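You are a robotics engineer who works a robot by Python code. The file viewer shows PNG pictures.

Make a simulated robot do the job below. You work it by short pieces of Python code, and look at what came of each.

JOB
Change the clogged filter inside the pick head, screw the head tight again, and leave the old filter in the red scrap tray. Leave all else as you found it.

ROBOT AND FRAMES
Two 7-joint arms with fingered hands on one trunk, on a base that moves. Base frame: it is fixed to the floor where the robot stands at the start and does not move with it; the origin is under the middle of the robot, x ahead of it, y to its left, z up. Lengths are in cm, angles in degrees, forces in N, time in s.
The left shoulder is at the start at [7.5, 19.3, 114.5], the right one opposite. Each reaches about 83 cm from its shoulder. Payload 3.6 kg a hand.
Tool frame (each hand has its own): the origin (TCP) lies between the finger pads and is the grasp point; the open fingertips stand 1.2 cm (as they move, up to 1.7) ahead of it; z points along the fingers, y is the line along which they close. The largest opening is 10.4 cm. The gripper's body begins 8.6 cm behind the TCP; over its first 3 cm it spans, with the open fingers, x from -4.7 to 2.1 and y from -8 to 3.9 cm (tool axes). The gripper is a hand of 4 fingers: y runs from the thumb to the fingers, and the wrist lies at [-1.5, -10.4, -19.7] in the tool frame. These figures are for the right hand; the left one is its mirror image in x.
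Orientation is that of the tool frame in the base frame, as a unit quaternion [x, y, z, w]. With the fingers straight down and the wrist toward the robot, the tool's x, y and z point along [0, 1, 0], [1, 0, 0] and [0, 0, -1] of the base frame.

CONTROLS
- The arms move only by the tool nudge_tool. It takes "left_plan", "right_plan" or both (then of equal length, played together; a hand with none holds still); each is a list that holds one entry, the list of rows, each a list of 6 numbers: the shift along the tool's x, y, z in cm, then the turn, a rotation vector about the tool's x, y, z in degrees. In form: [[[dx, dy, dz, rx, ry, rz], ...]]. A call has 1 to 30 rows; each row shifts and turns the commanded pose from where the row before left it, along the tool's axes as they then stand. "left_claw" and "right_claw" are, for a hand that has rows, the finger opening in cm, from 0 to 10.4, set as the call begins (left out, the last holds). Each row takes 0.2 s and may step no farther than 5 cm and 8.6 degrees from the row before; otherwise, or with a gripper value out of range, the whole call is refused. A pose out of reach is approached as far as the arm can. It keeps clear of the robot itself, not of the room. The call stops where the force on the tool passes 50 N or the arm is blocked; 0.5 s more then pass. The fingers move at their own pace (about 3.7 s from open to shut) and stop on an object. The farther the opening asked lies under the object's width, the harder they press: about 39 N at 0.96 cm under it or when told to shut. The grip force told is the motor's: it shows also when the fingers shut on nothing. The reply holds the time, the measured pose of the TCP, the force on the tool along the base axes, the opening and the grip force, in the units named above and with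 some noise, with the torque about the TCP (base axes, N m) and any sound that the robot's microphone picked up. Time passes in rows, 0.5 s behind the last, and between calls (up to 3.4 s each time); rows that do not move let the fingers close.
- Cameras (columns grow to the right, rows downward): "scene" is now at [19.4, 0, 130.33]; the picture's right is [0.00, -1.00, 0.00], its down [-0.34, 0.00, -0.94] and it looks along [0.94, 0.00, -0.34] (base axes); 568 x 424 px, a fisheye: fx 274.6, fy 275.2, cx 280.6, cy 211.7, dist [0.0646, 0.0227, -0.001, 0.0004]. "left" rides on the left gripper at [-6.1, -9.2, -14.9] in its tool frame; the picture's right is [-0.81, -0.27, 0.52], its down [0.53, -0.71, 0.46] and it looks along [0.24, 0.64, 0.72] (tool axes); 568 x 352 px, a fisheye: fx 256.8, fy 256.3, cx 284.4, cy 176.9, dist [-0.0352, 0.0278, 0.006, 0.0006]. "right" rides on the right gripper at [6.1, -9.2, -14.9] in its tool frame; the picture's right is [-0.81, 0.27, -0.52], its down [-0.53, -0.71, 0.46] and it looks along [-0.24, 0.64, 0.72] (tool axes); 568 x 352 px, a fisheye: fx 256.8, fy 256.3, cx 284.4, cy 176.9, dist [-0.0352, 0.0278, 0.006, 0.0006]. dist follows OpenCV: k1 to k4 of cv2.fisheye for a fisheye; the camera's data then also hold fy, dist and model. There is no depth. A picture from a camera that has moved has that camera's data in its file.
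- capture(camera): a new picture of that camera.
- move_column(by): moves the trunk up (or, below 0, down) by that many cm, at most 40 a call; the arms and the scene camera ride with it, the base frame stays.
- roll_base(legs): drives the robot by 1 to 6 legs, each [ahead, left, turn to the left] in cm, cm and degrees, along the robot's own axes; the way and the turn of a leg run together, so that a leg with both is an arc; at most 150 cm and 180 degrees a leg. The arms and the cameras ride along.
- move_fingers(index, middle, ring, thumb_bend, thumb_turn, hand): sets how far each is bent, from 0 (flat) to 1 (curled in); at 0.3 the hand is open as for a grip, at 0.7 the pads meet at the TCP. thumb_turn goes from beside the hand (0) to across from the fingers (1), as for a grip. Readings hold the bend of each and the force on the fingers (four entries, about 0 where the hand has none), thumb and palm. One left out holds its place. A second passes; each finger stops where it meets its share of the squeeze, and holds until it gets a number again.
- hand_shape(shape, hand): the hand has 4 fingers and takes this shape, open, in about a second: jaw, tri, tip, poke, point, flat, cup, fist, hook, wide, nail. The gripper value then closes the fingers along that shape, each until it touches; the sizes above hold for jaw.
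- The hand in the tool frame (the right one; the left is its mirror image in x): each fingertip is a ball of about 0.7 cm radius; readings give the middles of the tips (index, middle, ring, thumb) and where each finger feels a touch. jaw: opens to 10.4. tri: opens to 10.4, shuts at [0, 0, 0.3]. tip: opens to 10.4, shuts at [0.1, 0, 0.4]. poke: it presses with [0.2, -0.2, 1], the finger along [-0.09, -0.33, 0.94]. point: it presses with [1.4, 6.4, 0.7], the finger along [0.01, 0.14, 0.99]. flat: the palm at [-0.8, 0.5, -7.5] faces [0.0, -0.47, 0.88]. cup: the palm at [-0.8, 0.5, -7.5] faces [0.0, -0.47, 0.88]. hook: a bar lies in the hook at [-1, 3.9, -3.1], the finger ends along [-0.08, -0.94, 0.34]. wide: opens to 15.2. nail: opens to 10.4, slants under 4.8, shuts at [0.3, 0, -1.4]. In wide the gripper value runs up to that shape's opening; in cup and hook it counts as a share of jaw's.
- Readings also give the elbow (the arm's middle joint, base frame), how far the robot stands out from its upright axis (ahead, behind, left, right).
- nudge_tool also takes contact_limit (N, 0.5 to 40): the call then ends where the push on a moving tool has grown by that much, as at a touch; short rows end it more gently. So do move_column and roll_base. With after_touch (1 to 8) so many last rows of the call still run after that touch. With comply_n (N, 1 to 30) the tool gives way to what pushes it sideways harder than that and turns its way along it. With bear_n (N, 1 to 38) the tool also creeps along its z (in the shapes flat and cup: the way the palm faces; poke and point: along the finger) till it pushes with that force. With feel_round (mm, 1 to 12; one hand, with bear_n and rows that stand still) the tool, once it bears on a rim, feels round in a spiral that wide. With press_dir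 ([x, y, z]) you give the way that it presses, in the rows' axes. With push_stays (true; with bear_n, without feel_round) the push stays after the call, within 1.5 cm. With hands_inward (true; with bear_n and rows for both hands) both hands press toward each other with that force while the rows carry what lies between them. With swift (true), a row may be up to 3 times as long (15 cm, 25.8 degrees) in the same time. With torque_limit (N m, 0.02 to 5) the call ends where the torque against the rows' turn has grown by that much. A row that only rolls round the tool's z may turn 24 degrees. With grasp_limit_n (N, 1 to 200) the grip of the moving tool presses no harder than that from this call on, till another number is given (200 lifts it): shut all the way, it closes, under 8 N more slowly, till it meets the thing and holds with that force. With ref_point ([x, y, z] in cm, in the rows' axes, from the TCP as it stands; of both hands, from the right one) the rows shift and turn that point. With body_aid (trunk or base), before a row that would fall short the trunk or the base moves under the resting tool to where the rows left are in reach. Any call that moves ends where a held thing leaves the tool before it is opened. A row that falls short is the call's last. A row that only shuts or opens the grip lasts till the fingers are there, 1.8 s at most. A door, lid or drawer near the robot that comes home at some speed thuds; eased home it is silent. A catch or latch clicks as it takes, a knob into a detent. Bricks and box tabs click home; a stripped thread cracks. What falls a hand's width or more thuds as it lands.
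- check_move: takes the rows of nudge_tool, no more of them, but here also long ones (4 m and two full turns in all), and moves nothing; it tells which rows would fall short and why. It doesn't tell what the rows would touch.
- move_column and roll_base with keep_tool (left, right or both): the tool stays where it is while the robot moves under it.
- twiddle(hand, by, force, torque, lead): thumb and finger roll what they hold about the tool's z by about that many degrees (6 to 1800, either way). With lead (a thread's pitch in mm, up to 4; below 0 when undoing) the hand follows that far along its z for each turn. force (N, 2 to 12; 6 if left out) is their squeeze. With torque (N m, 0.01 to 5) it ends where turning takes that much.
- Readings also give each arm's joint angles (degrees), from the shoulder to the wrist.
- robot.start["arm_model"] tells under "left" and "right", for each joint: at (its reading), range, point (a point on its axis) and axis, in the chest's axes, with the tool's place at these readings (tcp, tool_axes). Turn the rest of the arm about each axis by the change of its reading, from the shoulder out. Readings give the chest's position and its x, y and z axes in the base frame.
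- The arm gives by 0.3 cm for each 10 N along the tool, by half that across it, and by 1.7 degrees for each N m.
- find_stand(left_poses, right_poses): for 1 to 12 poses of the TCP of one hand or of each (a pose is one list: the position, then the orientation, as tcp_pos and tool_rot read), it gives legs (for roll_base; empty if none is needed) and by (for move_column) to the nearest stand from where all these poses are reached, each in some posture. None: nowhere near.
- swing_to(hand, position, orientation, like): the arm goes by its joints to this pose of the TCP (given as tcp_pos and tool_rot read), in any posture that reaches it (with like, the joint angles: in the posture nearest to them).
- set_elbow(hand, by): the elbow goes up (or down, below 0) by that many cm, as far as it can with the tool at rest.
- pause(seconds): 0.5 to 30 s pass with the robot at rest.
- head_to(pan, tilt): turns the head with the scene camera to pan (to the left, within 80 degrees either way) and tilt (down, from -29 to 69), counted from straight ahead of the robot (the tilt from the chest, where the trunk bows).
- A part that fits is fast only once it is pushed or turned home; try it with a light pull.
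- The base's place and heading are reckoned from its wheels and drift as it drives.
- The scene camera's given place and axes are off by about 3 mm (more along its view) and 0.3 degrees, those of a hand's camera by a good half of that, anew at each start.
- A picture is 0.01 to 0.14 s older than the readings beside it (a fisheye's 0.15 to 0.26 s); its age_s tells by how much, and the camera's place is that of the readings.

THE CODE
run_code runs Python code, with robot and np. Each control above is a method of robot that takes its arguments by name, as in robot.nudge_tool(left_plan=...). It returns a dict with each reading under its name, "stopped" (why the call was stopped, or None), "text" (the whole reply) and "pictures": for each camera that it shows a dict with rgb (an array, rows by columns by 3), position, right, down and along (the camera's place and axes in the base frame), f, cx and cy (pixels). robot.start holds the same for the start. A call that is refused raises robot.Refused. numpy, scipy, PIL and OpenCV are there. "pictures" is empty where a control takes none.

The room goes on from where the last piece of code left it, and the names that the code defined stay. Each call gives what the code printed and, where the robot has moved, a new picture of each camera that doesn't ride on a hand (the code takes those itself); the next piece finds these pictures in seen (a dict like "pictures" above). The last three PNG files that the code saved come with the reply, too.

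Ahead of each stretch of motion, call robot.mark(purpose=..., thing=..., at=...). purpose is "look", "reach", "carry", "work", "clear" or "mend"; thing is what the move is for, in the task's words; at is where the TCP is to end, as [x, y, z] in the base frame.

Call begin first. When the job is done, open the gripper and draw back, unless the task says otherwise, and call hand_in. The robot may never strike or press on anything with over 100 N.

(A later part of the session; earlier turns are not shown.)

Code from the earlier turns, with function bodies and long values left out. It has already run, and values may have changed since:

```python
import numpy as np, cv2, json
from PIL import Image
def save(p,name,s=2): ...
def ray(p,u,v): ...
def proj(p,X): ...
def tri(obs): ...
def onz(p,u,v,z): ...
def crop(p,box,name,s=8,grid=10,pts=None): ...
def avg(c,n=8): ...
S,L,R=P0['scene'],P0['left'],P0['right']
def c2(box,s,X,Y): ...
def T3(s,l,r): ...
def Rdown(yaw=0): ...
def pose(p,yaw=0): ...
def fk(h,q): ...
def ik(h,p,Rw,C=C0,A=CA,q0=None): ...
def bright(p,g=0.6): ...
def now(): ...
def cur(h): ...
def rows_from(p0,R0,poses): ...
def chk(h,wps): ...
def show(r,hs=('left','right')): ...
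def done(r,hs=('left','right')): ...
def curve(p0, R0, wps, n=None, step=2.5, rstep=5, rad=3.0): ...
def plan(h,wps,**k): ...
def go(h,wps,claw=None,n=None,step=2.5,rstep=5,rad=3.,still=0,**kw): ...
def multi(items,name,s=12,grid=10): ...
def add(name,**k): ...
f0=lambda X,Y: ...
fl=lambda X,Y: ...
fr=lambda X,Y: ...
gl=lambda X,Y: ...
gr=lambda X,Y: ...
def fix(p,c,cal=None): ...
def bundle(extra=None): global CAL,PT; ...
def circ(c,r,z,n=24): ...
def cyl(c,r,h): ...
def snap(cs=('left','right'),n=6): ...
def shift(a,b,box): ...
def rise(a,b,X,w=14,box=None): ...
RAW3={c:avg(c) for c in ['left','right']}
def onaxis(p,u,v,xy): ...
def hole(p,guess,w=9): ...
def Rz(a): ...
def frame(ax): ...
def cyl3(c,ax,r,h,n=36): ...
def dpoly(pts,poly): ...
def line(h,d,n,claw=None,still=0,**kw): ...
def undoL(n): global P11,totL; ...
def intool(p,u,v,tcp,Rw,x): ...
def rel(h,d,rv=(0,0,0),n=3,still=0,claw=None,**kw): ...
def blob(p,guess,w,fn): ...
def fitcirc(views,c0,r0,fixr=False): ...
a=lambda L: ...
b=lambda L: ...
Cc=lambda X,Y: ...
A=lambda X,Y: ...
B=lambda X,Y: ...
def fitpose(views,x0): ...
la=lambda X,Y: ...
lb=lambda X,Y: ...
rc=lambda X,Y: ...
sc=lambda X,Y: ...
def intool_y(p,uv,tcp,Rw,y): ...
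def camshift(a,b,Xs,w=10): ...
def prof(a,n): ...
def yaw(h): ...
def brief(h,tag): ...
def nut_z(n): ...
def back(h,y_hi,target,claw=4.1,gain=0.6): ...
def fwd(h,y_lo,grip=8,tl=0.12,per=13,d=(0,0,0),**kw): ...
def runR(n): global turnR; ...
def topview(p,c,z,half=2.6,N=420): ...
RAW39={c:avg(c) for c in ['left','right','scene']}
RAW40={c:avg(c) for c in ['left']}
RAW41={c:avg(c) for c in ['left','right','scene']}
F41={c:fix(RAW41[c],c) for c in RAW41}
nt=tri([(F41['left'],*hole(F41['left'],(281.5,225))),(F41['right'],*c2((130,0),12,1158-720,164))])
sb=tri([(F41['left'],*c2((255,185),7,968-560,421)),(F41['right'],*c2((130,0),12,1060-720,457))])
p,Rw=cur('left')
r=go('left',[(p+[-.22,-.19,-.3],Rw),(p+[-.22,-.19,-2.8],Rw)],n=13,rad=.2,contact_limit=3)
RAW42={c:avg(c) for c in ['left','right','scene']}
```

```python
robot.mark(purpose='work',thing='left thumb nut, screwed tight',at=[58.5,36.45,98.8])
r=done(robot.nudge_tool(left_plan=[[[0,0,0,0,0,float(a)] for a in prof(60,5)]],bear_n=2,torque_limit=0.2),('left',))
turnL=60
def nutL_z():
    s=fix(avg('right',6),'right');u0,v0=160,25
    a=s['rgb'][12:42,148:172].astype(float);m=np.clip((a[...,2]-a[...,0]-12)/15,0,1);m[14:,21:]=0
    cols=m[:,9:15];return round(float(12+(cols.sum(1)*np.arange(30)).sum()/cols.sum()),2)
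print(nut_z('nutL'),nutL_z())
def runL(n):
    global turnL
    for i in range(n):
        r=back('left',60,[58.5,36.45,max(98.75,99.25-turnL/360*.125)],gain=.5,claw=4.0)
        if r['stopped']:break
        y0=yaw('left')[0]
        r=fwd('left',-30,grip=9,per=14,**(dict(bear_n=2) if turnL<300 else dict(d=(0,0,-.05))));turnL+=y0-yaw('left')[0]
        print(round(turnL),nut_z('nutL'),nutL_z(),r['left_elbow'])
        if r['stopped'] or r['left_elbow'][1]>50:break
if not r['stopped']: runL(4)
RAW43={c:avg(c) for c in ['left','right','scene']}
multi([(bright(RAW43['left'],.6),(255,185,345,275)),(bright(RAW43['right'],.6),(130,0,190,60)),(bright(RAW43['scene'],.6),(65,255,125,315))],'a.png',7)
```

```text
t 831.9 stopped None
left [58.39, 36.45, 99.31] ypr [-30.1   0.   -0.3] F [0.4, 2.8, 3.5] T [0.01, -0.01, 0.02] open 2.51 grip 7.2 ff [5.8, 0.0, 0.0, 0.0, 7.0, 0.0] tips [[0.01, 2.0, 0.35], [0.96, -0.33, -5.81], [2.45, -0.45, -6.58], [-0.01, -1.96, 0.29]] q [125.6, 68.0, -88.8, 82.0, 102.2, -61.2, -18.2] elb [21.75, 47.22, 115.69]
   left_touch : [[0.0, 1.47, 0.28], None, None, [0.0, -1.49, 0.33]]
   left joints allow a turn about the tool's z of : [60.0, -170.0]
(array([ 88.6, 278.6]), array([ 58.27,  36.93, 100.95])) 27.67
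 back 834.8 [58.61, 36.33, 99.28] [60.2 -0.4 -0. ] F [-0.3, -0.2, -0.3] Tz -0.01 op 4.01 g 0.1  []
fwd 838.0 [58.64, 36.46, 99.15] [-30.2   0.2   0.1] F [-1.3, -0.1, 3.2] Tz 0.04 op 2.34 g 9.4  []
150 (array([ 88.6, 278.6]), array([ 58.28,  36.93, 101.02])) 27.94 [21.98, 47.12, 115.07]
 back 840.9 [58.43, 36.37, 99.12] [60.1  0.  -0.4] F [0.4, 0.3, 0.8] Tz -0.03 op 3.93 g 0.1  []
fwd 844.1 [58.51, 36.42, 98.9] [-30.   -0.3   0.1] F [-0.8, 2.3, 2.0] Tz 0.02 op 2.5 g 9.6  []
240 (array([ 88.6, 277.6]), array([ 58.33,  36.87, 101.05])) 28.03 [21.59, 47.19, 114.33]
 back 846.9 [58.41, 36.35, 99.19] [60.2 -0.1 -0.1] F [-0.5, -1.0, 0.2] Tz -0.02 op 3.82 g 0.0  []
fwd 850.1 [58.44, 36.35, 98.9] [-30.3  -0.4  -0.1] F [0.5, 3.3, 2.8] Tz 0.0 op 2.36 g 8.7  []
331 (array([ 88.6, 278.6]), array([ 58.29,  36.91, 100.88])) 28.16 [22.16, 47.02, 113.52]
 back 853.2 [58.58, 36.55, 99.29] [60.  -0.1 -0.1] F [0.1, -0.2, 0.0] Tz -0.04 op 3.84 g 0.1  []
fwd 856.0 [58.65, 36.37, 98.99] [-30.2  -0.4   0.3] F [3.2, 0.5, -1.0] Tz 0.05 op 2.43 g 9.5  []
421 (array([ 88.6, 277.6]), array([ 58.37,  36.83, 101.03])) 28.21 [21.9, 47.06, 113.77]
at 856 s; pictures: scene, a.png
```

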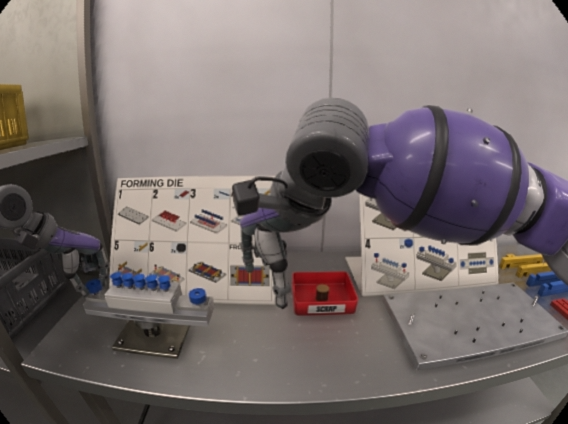

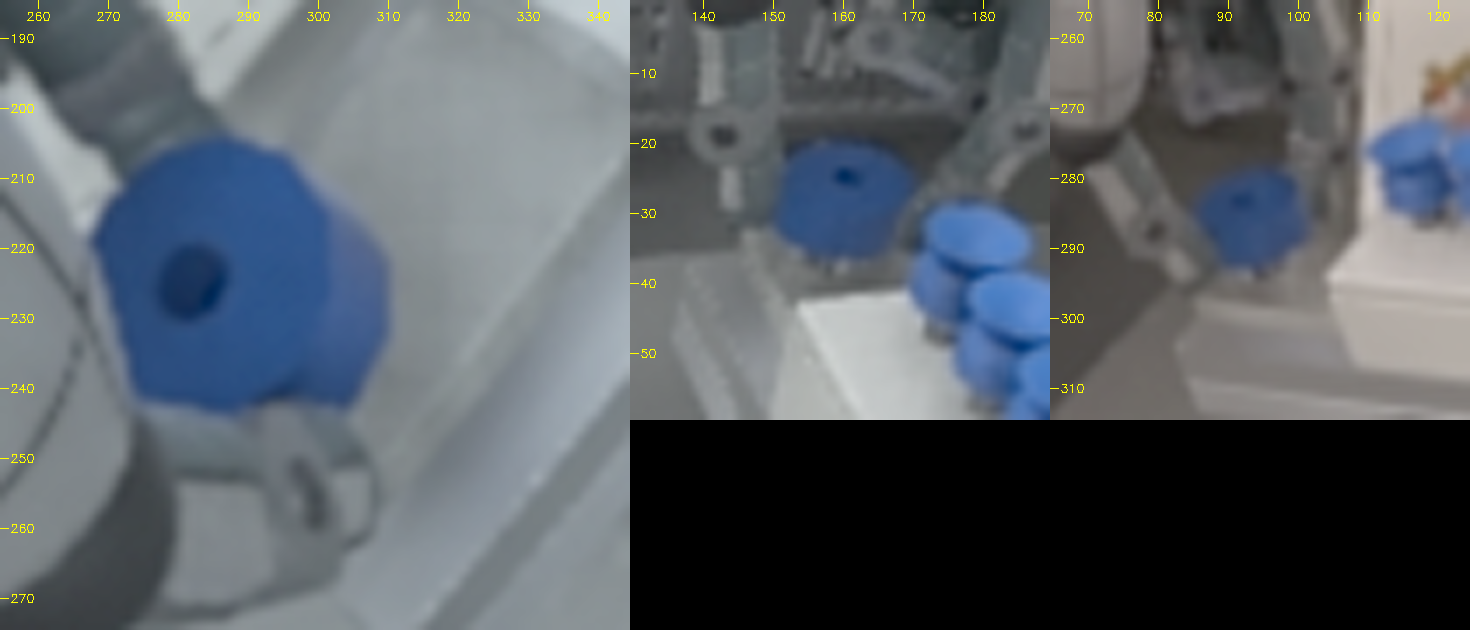

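```python
def runL(n):
    global turnL
    for i in range(n):
        r=back('left',60,[58.55,36.48,max(98.75,99.2-turnL/360*.125)],gain=.5,claw=4.0)
        if r['stopped']:break
        y0=yaw('left')[0]
        r=fwd('left',-30,grip=9,per=14,d=(0,.05,-.05));turnL+=y0-yaw('left')[0]
        print(round(turnL),nutL_z(),r['left_elbow'])
        if r['stopped'] or r['left_elbow'][1]>50:break
runL(14)
RAW43={c:avg(c) for c in ['left','right','scene']}
multi([(bright(RAW43['left'],.6),(255,185,345,275)),(bright(RAW43['right'],.6),(130,0,190,60)),(bright(RAW43['scene'],.6),(65,255,125,315))],'a.png',7)
```

```text
back 858.9 [58.34, 36.39, 99.12] [60.1  0.1 -0.3] F [-0.5, 0.3, 0.6] Tz -0.02 op 4.12 g 0.1  []
fwd 861.9 [58.54, 36.64, 99.06] [-30.1  -0.3  -0. ] F [0.2, 2.6, -0.6] Tz 0.06 op 2.55 g 8.9  []
511 28.44 [22.15, 46.85, 113.74]
 back 864.8 [58.36, 36.48, 98.96] [60.2 -0.1 -0.2] F [-0.2, -0.4, 0.7] Tz 0.0 op 3.92 g 0.0  []
fwd 867.7 [58.53, 36.64, 98.96] [-30.3  -0.2   0.1] F [1.3, 2.3, 0.4] Tz 0.06 op 2.38 g 8.8  []
602 28.78 [21.56, 47.19, 114.16]
 back 870.8 [58.45, 36.37, 99.24] [60.1 -0.  -0.1] F [-1.1, 0.0, -0.8] Tz -0.01 op 3.84 g 0.1  []
fwd 873.7 [58.6, 36.39, 99.1] [-30.2  -0.4  -0.1] F [2.8, 0.2, 0.4] Tz 0.02 op 2.34 g 9.0  []
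692 28.59 [22.03, 47.01, 113.74]
 back 876.5 [58.54, 36.62, 98.79] [60.2 -0.2 -0.3] F [-0.1, -0.4, 0.2] Tz 0.01 op 3.89 g 0.0  []
fwd 879.3 [58.61, 36.64, 98.83] [-30.4  -0.6  -0.1] F [3.3, -0.7, -0.7] Tz 0.06 op 2.4 g 9.2  []
783 28.71 [21.78, 46.97, 113.67]
 back 882.5 [58.44, 36.65, 98.96] [60.2 -0.3  0.7] F [0.2, -0.1, -0.4] Tz 0.02 op 4.17 g 0.0  []
fwd 885.6 [58.57, 36.62, 98.92] [-30.    0.2  -0. ] F [3.3, -0.3, -0.3] Tz 0.01 op 2.57 g 8.9  []
873 29.0 [22.02, 47.06, 114.36]
 back 888.3 [58.49, 36.59, 98.66] [60.3 -0.4  0.6] F [0.6, -0.7, 0.6] Tz -0.02 op 4.04 g 0.0  []
fwd 891.1 [58.53, 36.56, 98.75] [-30.4   0.2   0.3] F [2.2, 2.2, 0.6] Tz 0.06 op 2.51 g 9.4  []
963 29.16 [21.88, 46.79, 114.14]
 back 894.0 [58.4, 36.62, 98.87] [60.1 -0.2  0.4] F [0.0, 0.5, 0.2] Tz 0.0 op 3.96 g 0.0  []
fwd 896.9 [58.67, 36.56, 98.93] [-29.9   0.1   0.2] F [4.7, 1.7, -1.4] Tz 0.04 op 2.25 g 8.7  []
1053 28.4 [22.25, 46.96, 114.49]
 back 900.4 [58.29, 36.51, 98.7] [60.1 -0.1  0.4] F [-0.1, 0.6, -0.2] Tz 0.01 op 4.08 g 0.2  []
fwd 903.3 [58.54, 36.6, 98.66] [-30.2   0.2   0.3] F [3.3, 2.6, -1.1] Tz 0.04 op 2.46 g 9.2  []
1144 29.48 [21.95, 46.85, 114.39]
 back 907.0 [58.49, 36.54, 98.76] [60.  -0.1  0.4] F [-0.1, 0.3, 0.4] Tz 0.0 op 4.02 g 0.1  []
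fwd 910.0 [58.6, 36.62, 98.68] [-30.2   0.3   0.2] F [3.7, 2.4, 0.2] Tz 0.07 op 2.54 g 8.4  []
1234 29.54 [21.8, 46.98, 114.33]
 back 913.1 [58.42, 36.42, 98.75] [60.3 -0.2  0.5] F [-0.4, -0.1, 0.4] Tz 0.02 op 3.91 g 0.0  []
fwd 916.0 [58.58, 36.55, 98.63] [-30.3   0.4   0.4] F [2.7, 1.2, 0.3] Tz 0.06 op 2.71 g 8.9  []
1324 29.82 [22.14, 46.99, 114.17]
 back 918.9 [58.34, 36.4, 98.9] [60.3 -0.1  0.5] F [0.5, -0.1, 0.5] Tz -0.03 op 3.97 g 0.0  []
fwd 921.9 [58.42, 36.71, 98.83] [-30.2   0.2   0.1] F [4.0, -0.6, -0.3] Tz 0.05 op 2.53 g 9.2  []
1415 29.87 [21.77, 47.25, 114.66]
 back 924.9 [58.27, 36.49, 98.78] [59.9 -0.1  0.6] F [0.5, -0.7, 0.0] Tz 0.02 op 4.09 g 0.0  []
fwd 928.4 [58.58, 36.64, 98.74] [-29.3  -0.1   0.4] F [1.7, 1.6, -0.7] Tz 0.13 op 2.64 g 9.1 stopped in row 8 (left hand): the torque grew by the amount asked; the commanded pose is now the measured one []
1504 30.04 [21.47, 47.17, 114.62]
at 928 s; pictures: scene, a.png
```

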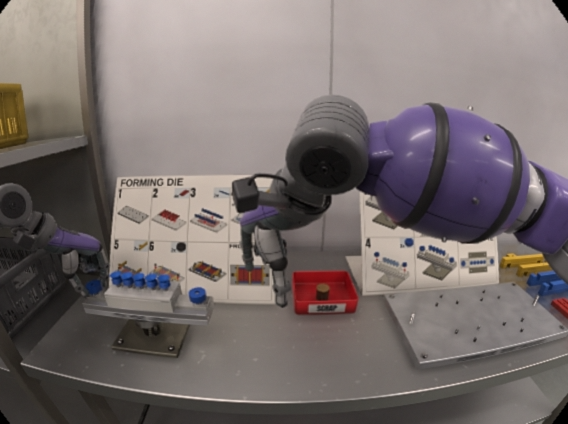

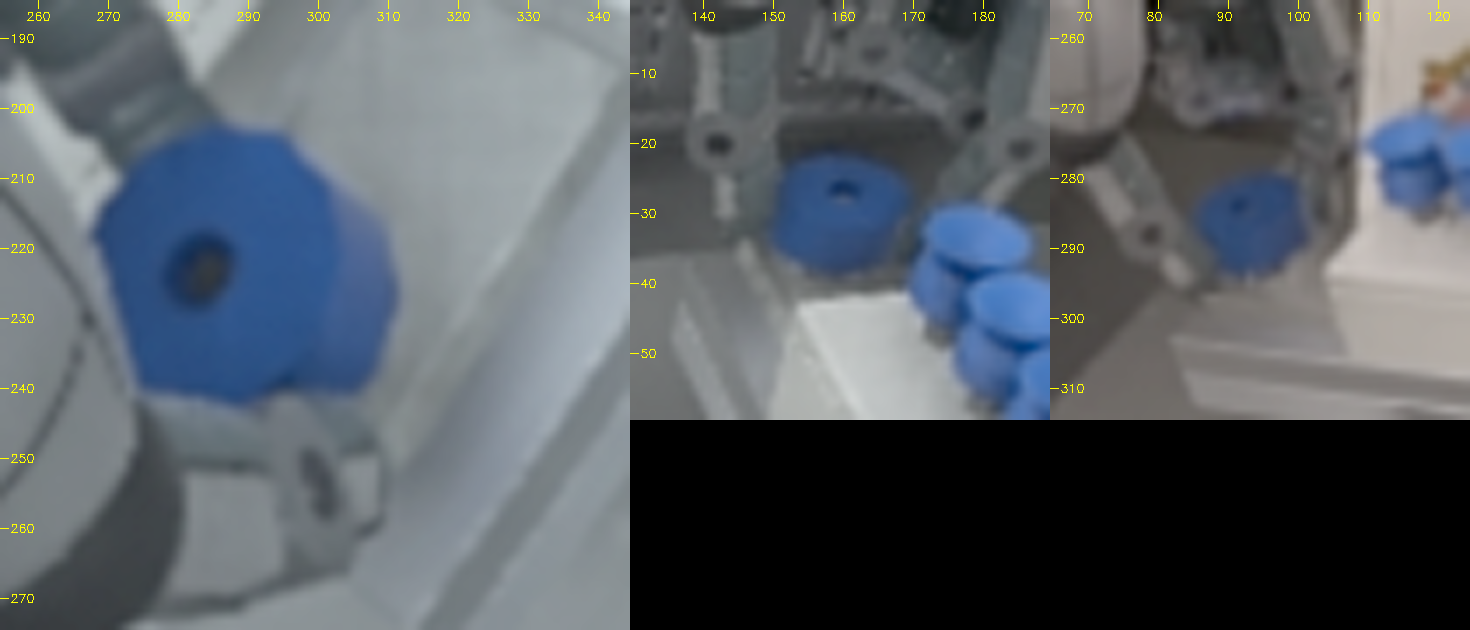

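```python
r=back('left',45,[58.6,36.5,98.8],gain=.5,claw=4.0)
r=line('left',[0,0,0],1,claw=0,still=2,grasp_limit_n=24)
Ta=avg('left');ya=yaw('left')[0]
r=done(robot.nudge_tool(left_plan=[[[0,0,0,0,0,2.5]]*28],torque_limit=0.4),('left',))
Tb=avg('left');yb=yaw('left')[0]
Image.fromarray(np.hstack([topview(fix(q,'left'),PT['nutL'],99.4) for q in (RAW3['left'],Ta,Tb)])).save('a.png')
print(ya,yb)
```

```text
back 931.2 [58.52, 36.48, 98.81] [44.7 -0.4 -0.1] F [-1.2, 0.5, 0.7] Tz 0.02 op 3.95 g 0.0  []
t 932.9 stopped None
left [58.54, 36.53, 98.78] ypr [44.6 -0.3  0.1] F [1.0, 1.9, 0.5] T [0.03, -0.04, -0.05] open 2.37 grip 24.0 ff [21.5, 0.0, 0.1, 0.0, 20.1, 0.0] tips [[-0.11, 1.86, 0.37], [0.83, -0.45, -5.49], [2.44, -0.7, -6.3], [0.04, -2.03, 0.3]] q [126.7, 60.6, -90.1, 97.3, 56.9, -89.0, 80.1] elb [25.4, 45.03, 115.84]
   left_mean force : [0.63, 0.81, 0.02]
   left_touch : [[-0.05, 1.5, 0.35], None, None, [-0.1, -1.6, 0.31]]
   right_mean force : [0.19, 0.08, 0.12]
   left joints allow a turn about the tool's z of : [140.0, -100.0]
t 940.9 stopped stopped in row 20 (left hand): the torque grew by the amount asked; the commanded pose is now the measured one
left [58.58, 36.52, 98.87] ypr [-2.3 -0.3  0.3] F [0.4, -0.5, 0.7] T [0.02, -0.04, 0.36] open 2.07 grip 24.1 ff [23.1, 0.0, 0.0, 0.0, 22.6, 0.0] tips [[-0.06, 1.84, 0.41], [0.75, -0.22, -5.98], [2.52, -0.36, -6.49], [0.04, -2.03, 0.3]] q [123.6, 70.1, -86.1, 94.6, 76.4, -62.7, 25.0] elb [21.06, 47.64, 114.98]
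   left_touch : [[0.02, 1.55, 0.41], None, None, [-0.03, -1.49, 0.27]]
   left joints allow a turn about the tool's z of : [90.0, -150.0]
   stopped in row 20 (left hand) : the torque grew by the amount asked; the commanded pose is now the measured one
44.61012205725614 -2.2697591927586194
at 941 s; pictures: scene, a.png
```

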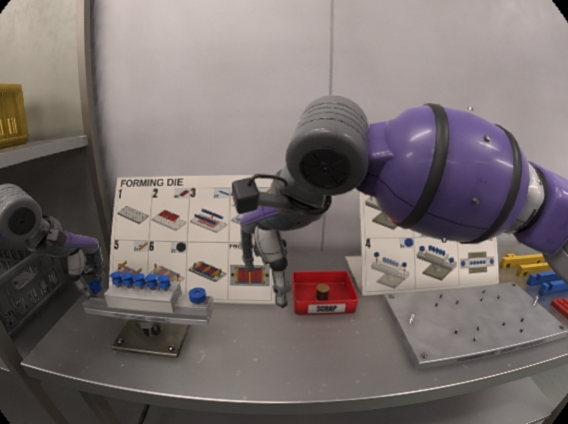

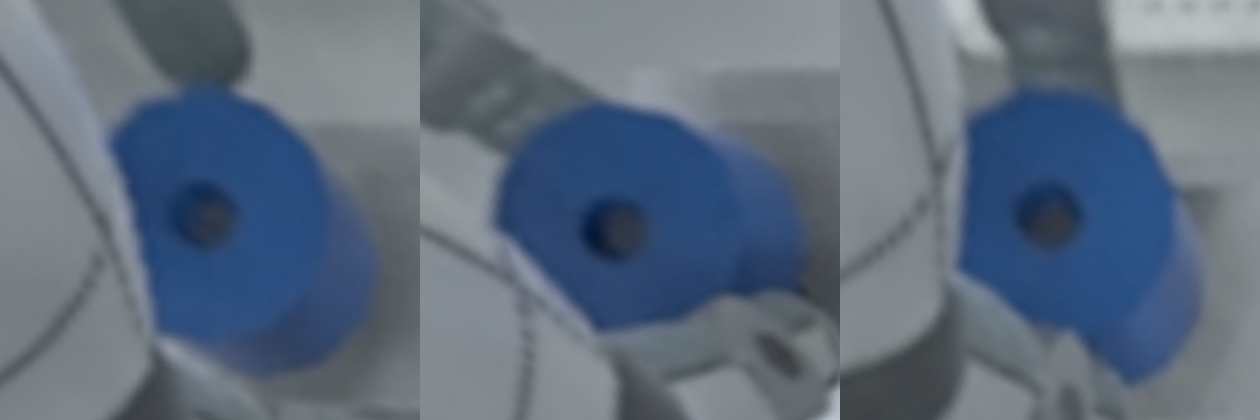

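```python
robot.mark(purpose='clear',thing='left thumb nut',at=[49,37.5,110])
r=line('left',[0,0,0],1,claw=5.0)
p,Rw=cur('left')
if r['left_opening']>4:
    r=go('left',[(p+[0,0,7],Rdown(0)),([49,37.5,110],Rdown(0))],rad=3.5,claw=8,still=2)
RAWF={c:avg(c,12) for c in ['left','right','scene']};FF={c:fix(RAWF[c],c) for c in RAWF}
Image.fromarray(np.hstack([cv2.resize(q['rgb'][150:424],None,fx=1.4,fy=1.4,interpolation=cv2.INTER_CUBIC) for q in (S,RAWF['scene'])])).save('a.png')
crop(bright(S,.8),(75,265,220,335),'/tmp/1.bmp',9);crop(bright(RAWF['scene'],.8),(75,262,220,332),'/tmp/2.bmp',9)
Image.fromarray(np.vstack([np.array(Image.open('/tmp/1.bmp')),np.array(Image.open('/tmp/2.bmp'))])).save('b.png')
Image.fromarray(np.vstack([cv2.resize(RAWF[c]['rgb'],None,fx=2,fy=2,interpolation=cv2.INTER_CUBIC) for c in ('left','right')])).save('c.png')
S0=fix(S,'scene')
for n in ['nutL','nutR','cup3','btFR','boR','knob']:
    u,v=proj(S0,PT[n])[0];d,sc=shift(S0,FF['scene'],(int(u-9),int(v-6),int(u+10),int(v+11)));print(n,(np.array([u,v])+d-proj(FF['scene'],PT[n])[0]).round(2),sc)
for n,box in [('tray',(315,296,360,320)),('die plate',(405,340,440,370)),('sheet',(365,262,412,298)),('parts',(500,256,540,280)),('crate',(10,262,60,300))]:
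    print(n,shift(S0,FF['scene'],box))
```

```text
t 942.5 stopped None
left [58.57, 36.53, 98.87] ypr [-3.  -0.3  0.3] F [-0.5, -0.5, -0.5] T [-0.01, 0.02, 0.01] open 4.95 grip 0.0 ff [0.0, 0.1, 0.0, 0.0, 0.0, 0.0] tips [[-0.04, 3.17, 0.43], [0.81, -0.33, -4.79], [2.46, -0.66, -5.59], [0.06, -3.3, 0.32]] q [123.6, 70.1, -86.0, 94.3, 77.0, -62.6, 24.0] elb [21.06, 47.64, 114.98]
   left_mean force : [0.12, -0.04, 0.16]
   right_mean force : [-0.01, 0.16, 0.12]
   left joints allow a turn about the tool's z of : [90.0, -150.0]
t 945.0 stopped None
left [49.15, 37.42, 109.92] ypr [-0.2  0.1  0.2] F [0.7, -0.5, 0.4] T [0.02, 0.01, 0.0] open 8.03 grip 0.1 ff [0.0, 0.1, 0.1, 0.0, 0.0, 0.1] tips [[0.05, 4.69, 0.34], [0.81, -0.33, -4.79], [2.46, -0.7, -5.53], [0.01, -4.83, 0.24]] q [133.9, 80.4, -75.1, 108.0, 83.8, -83.4, 27.0] elb [15.08, 49.46, 116.32]
   left_mean force : [0.02, 0.19, 0.24]
   right_mean force : [-0.27, 0.34, 0.34]
   left joints allow a turn about the tool's z of : [100.0, -140.0]
nutL [-0.04  0.07] 0.98
nutR [0.03 0.07] 0.98
cup3 [ 0.4  -0.09] 0.96
btFR [ 0.32 -0.13] 0.97
boR [ 0.05 -0.15] 0.86
knob [0.05 0.07] 0.97
tray (array([ 0.3 , -1.48]), 0.77)
die plate (array([ 1.08, -1.75]), 0.98)
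sheet (array([ 0.48, -1.54]), 0.92)
parts (array([ 0.9 , -1.35]), 0.97)
crate (array([-0.85, -1.63]), 0.61)
at 945 s; pictures: scene, a.png, b.png, c.png
```

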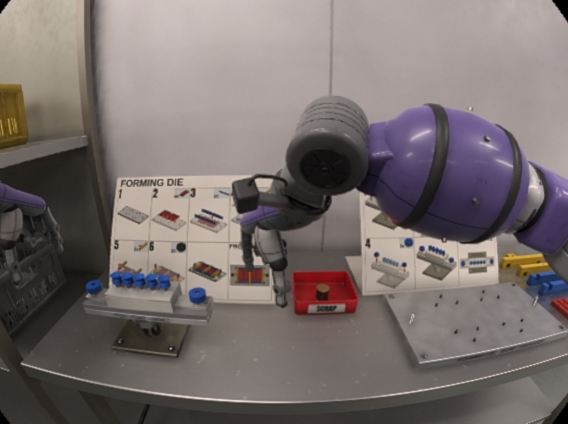

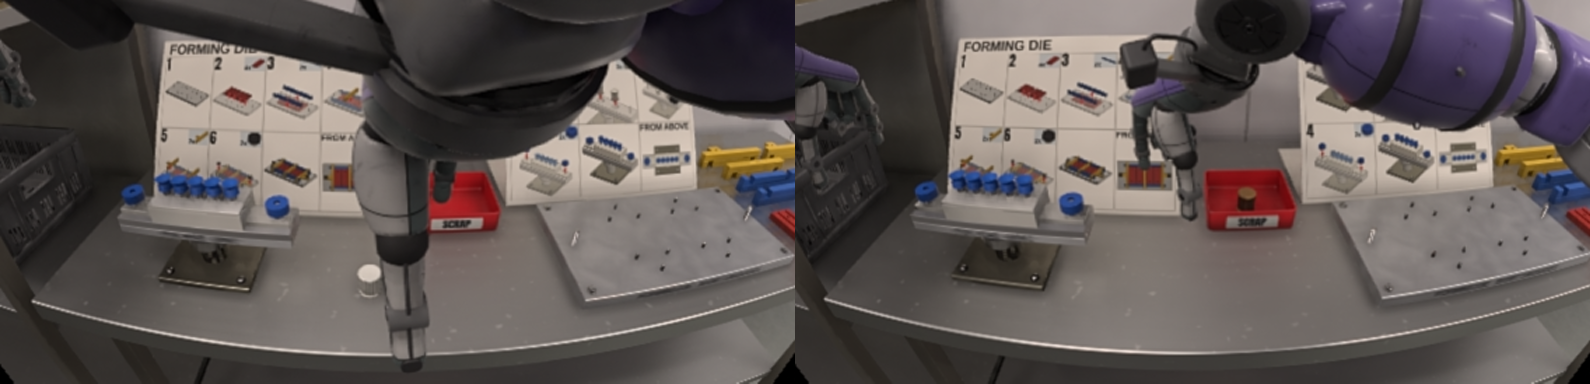

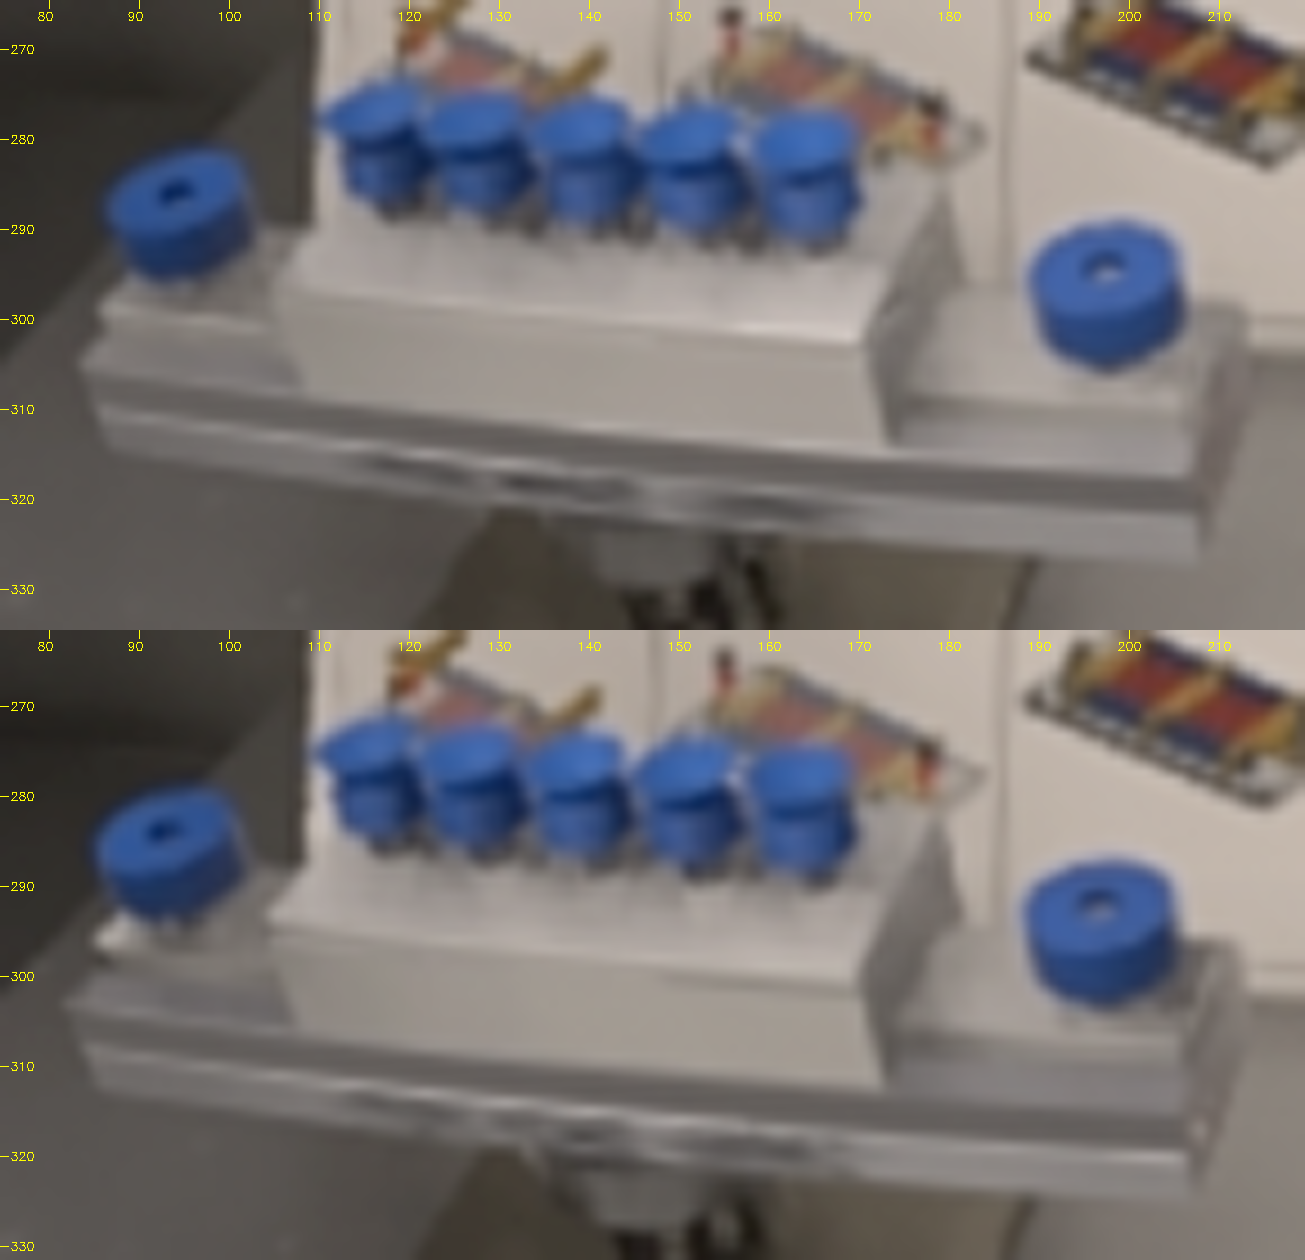

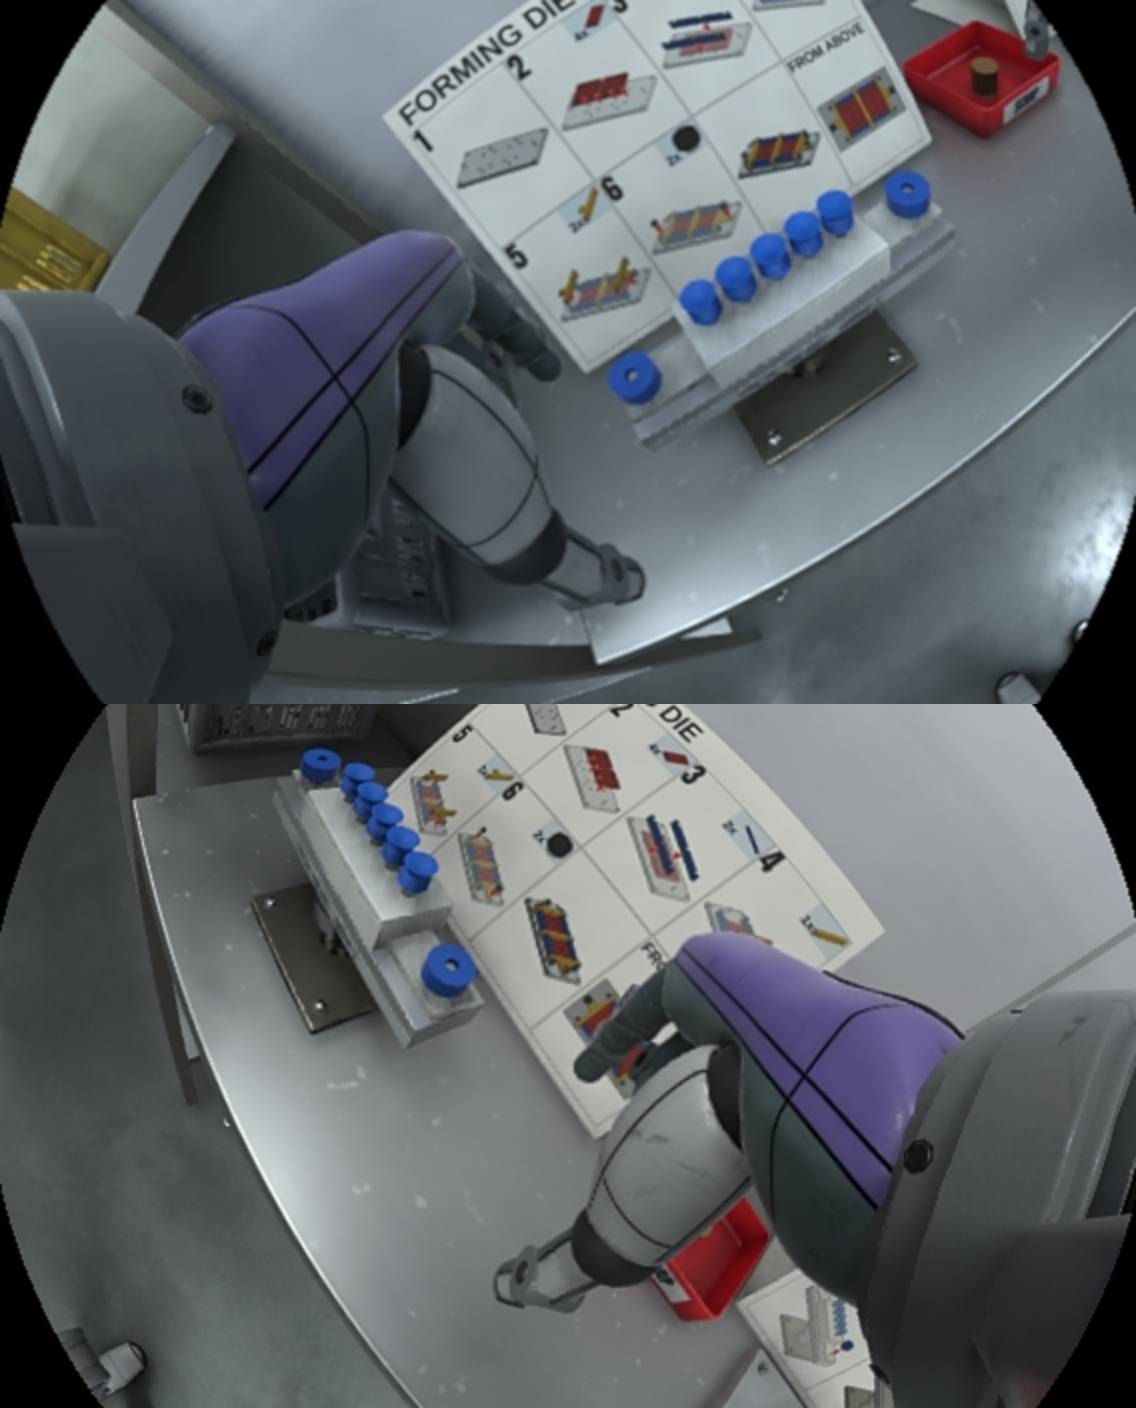

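Request:
hand_in()

```text
Handed in.
```

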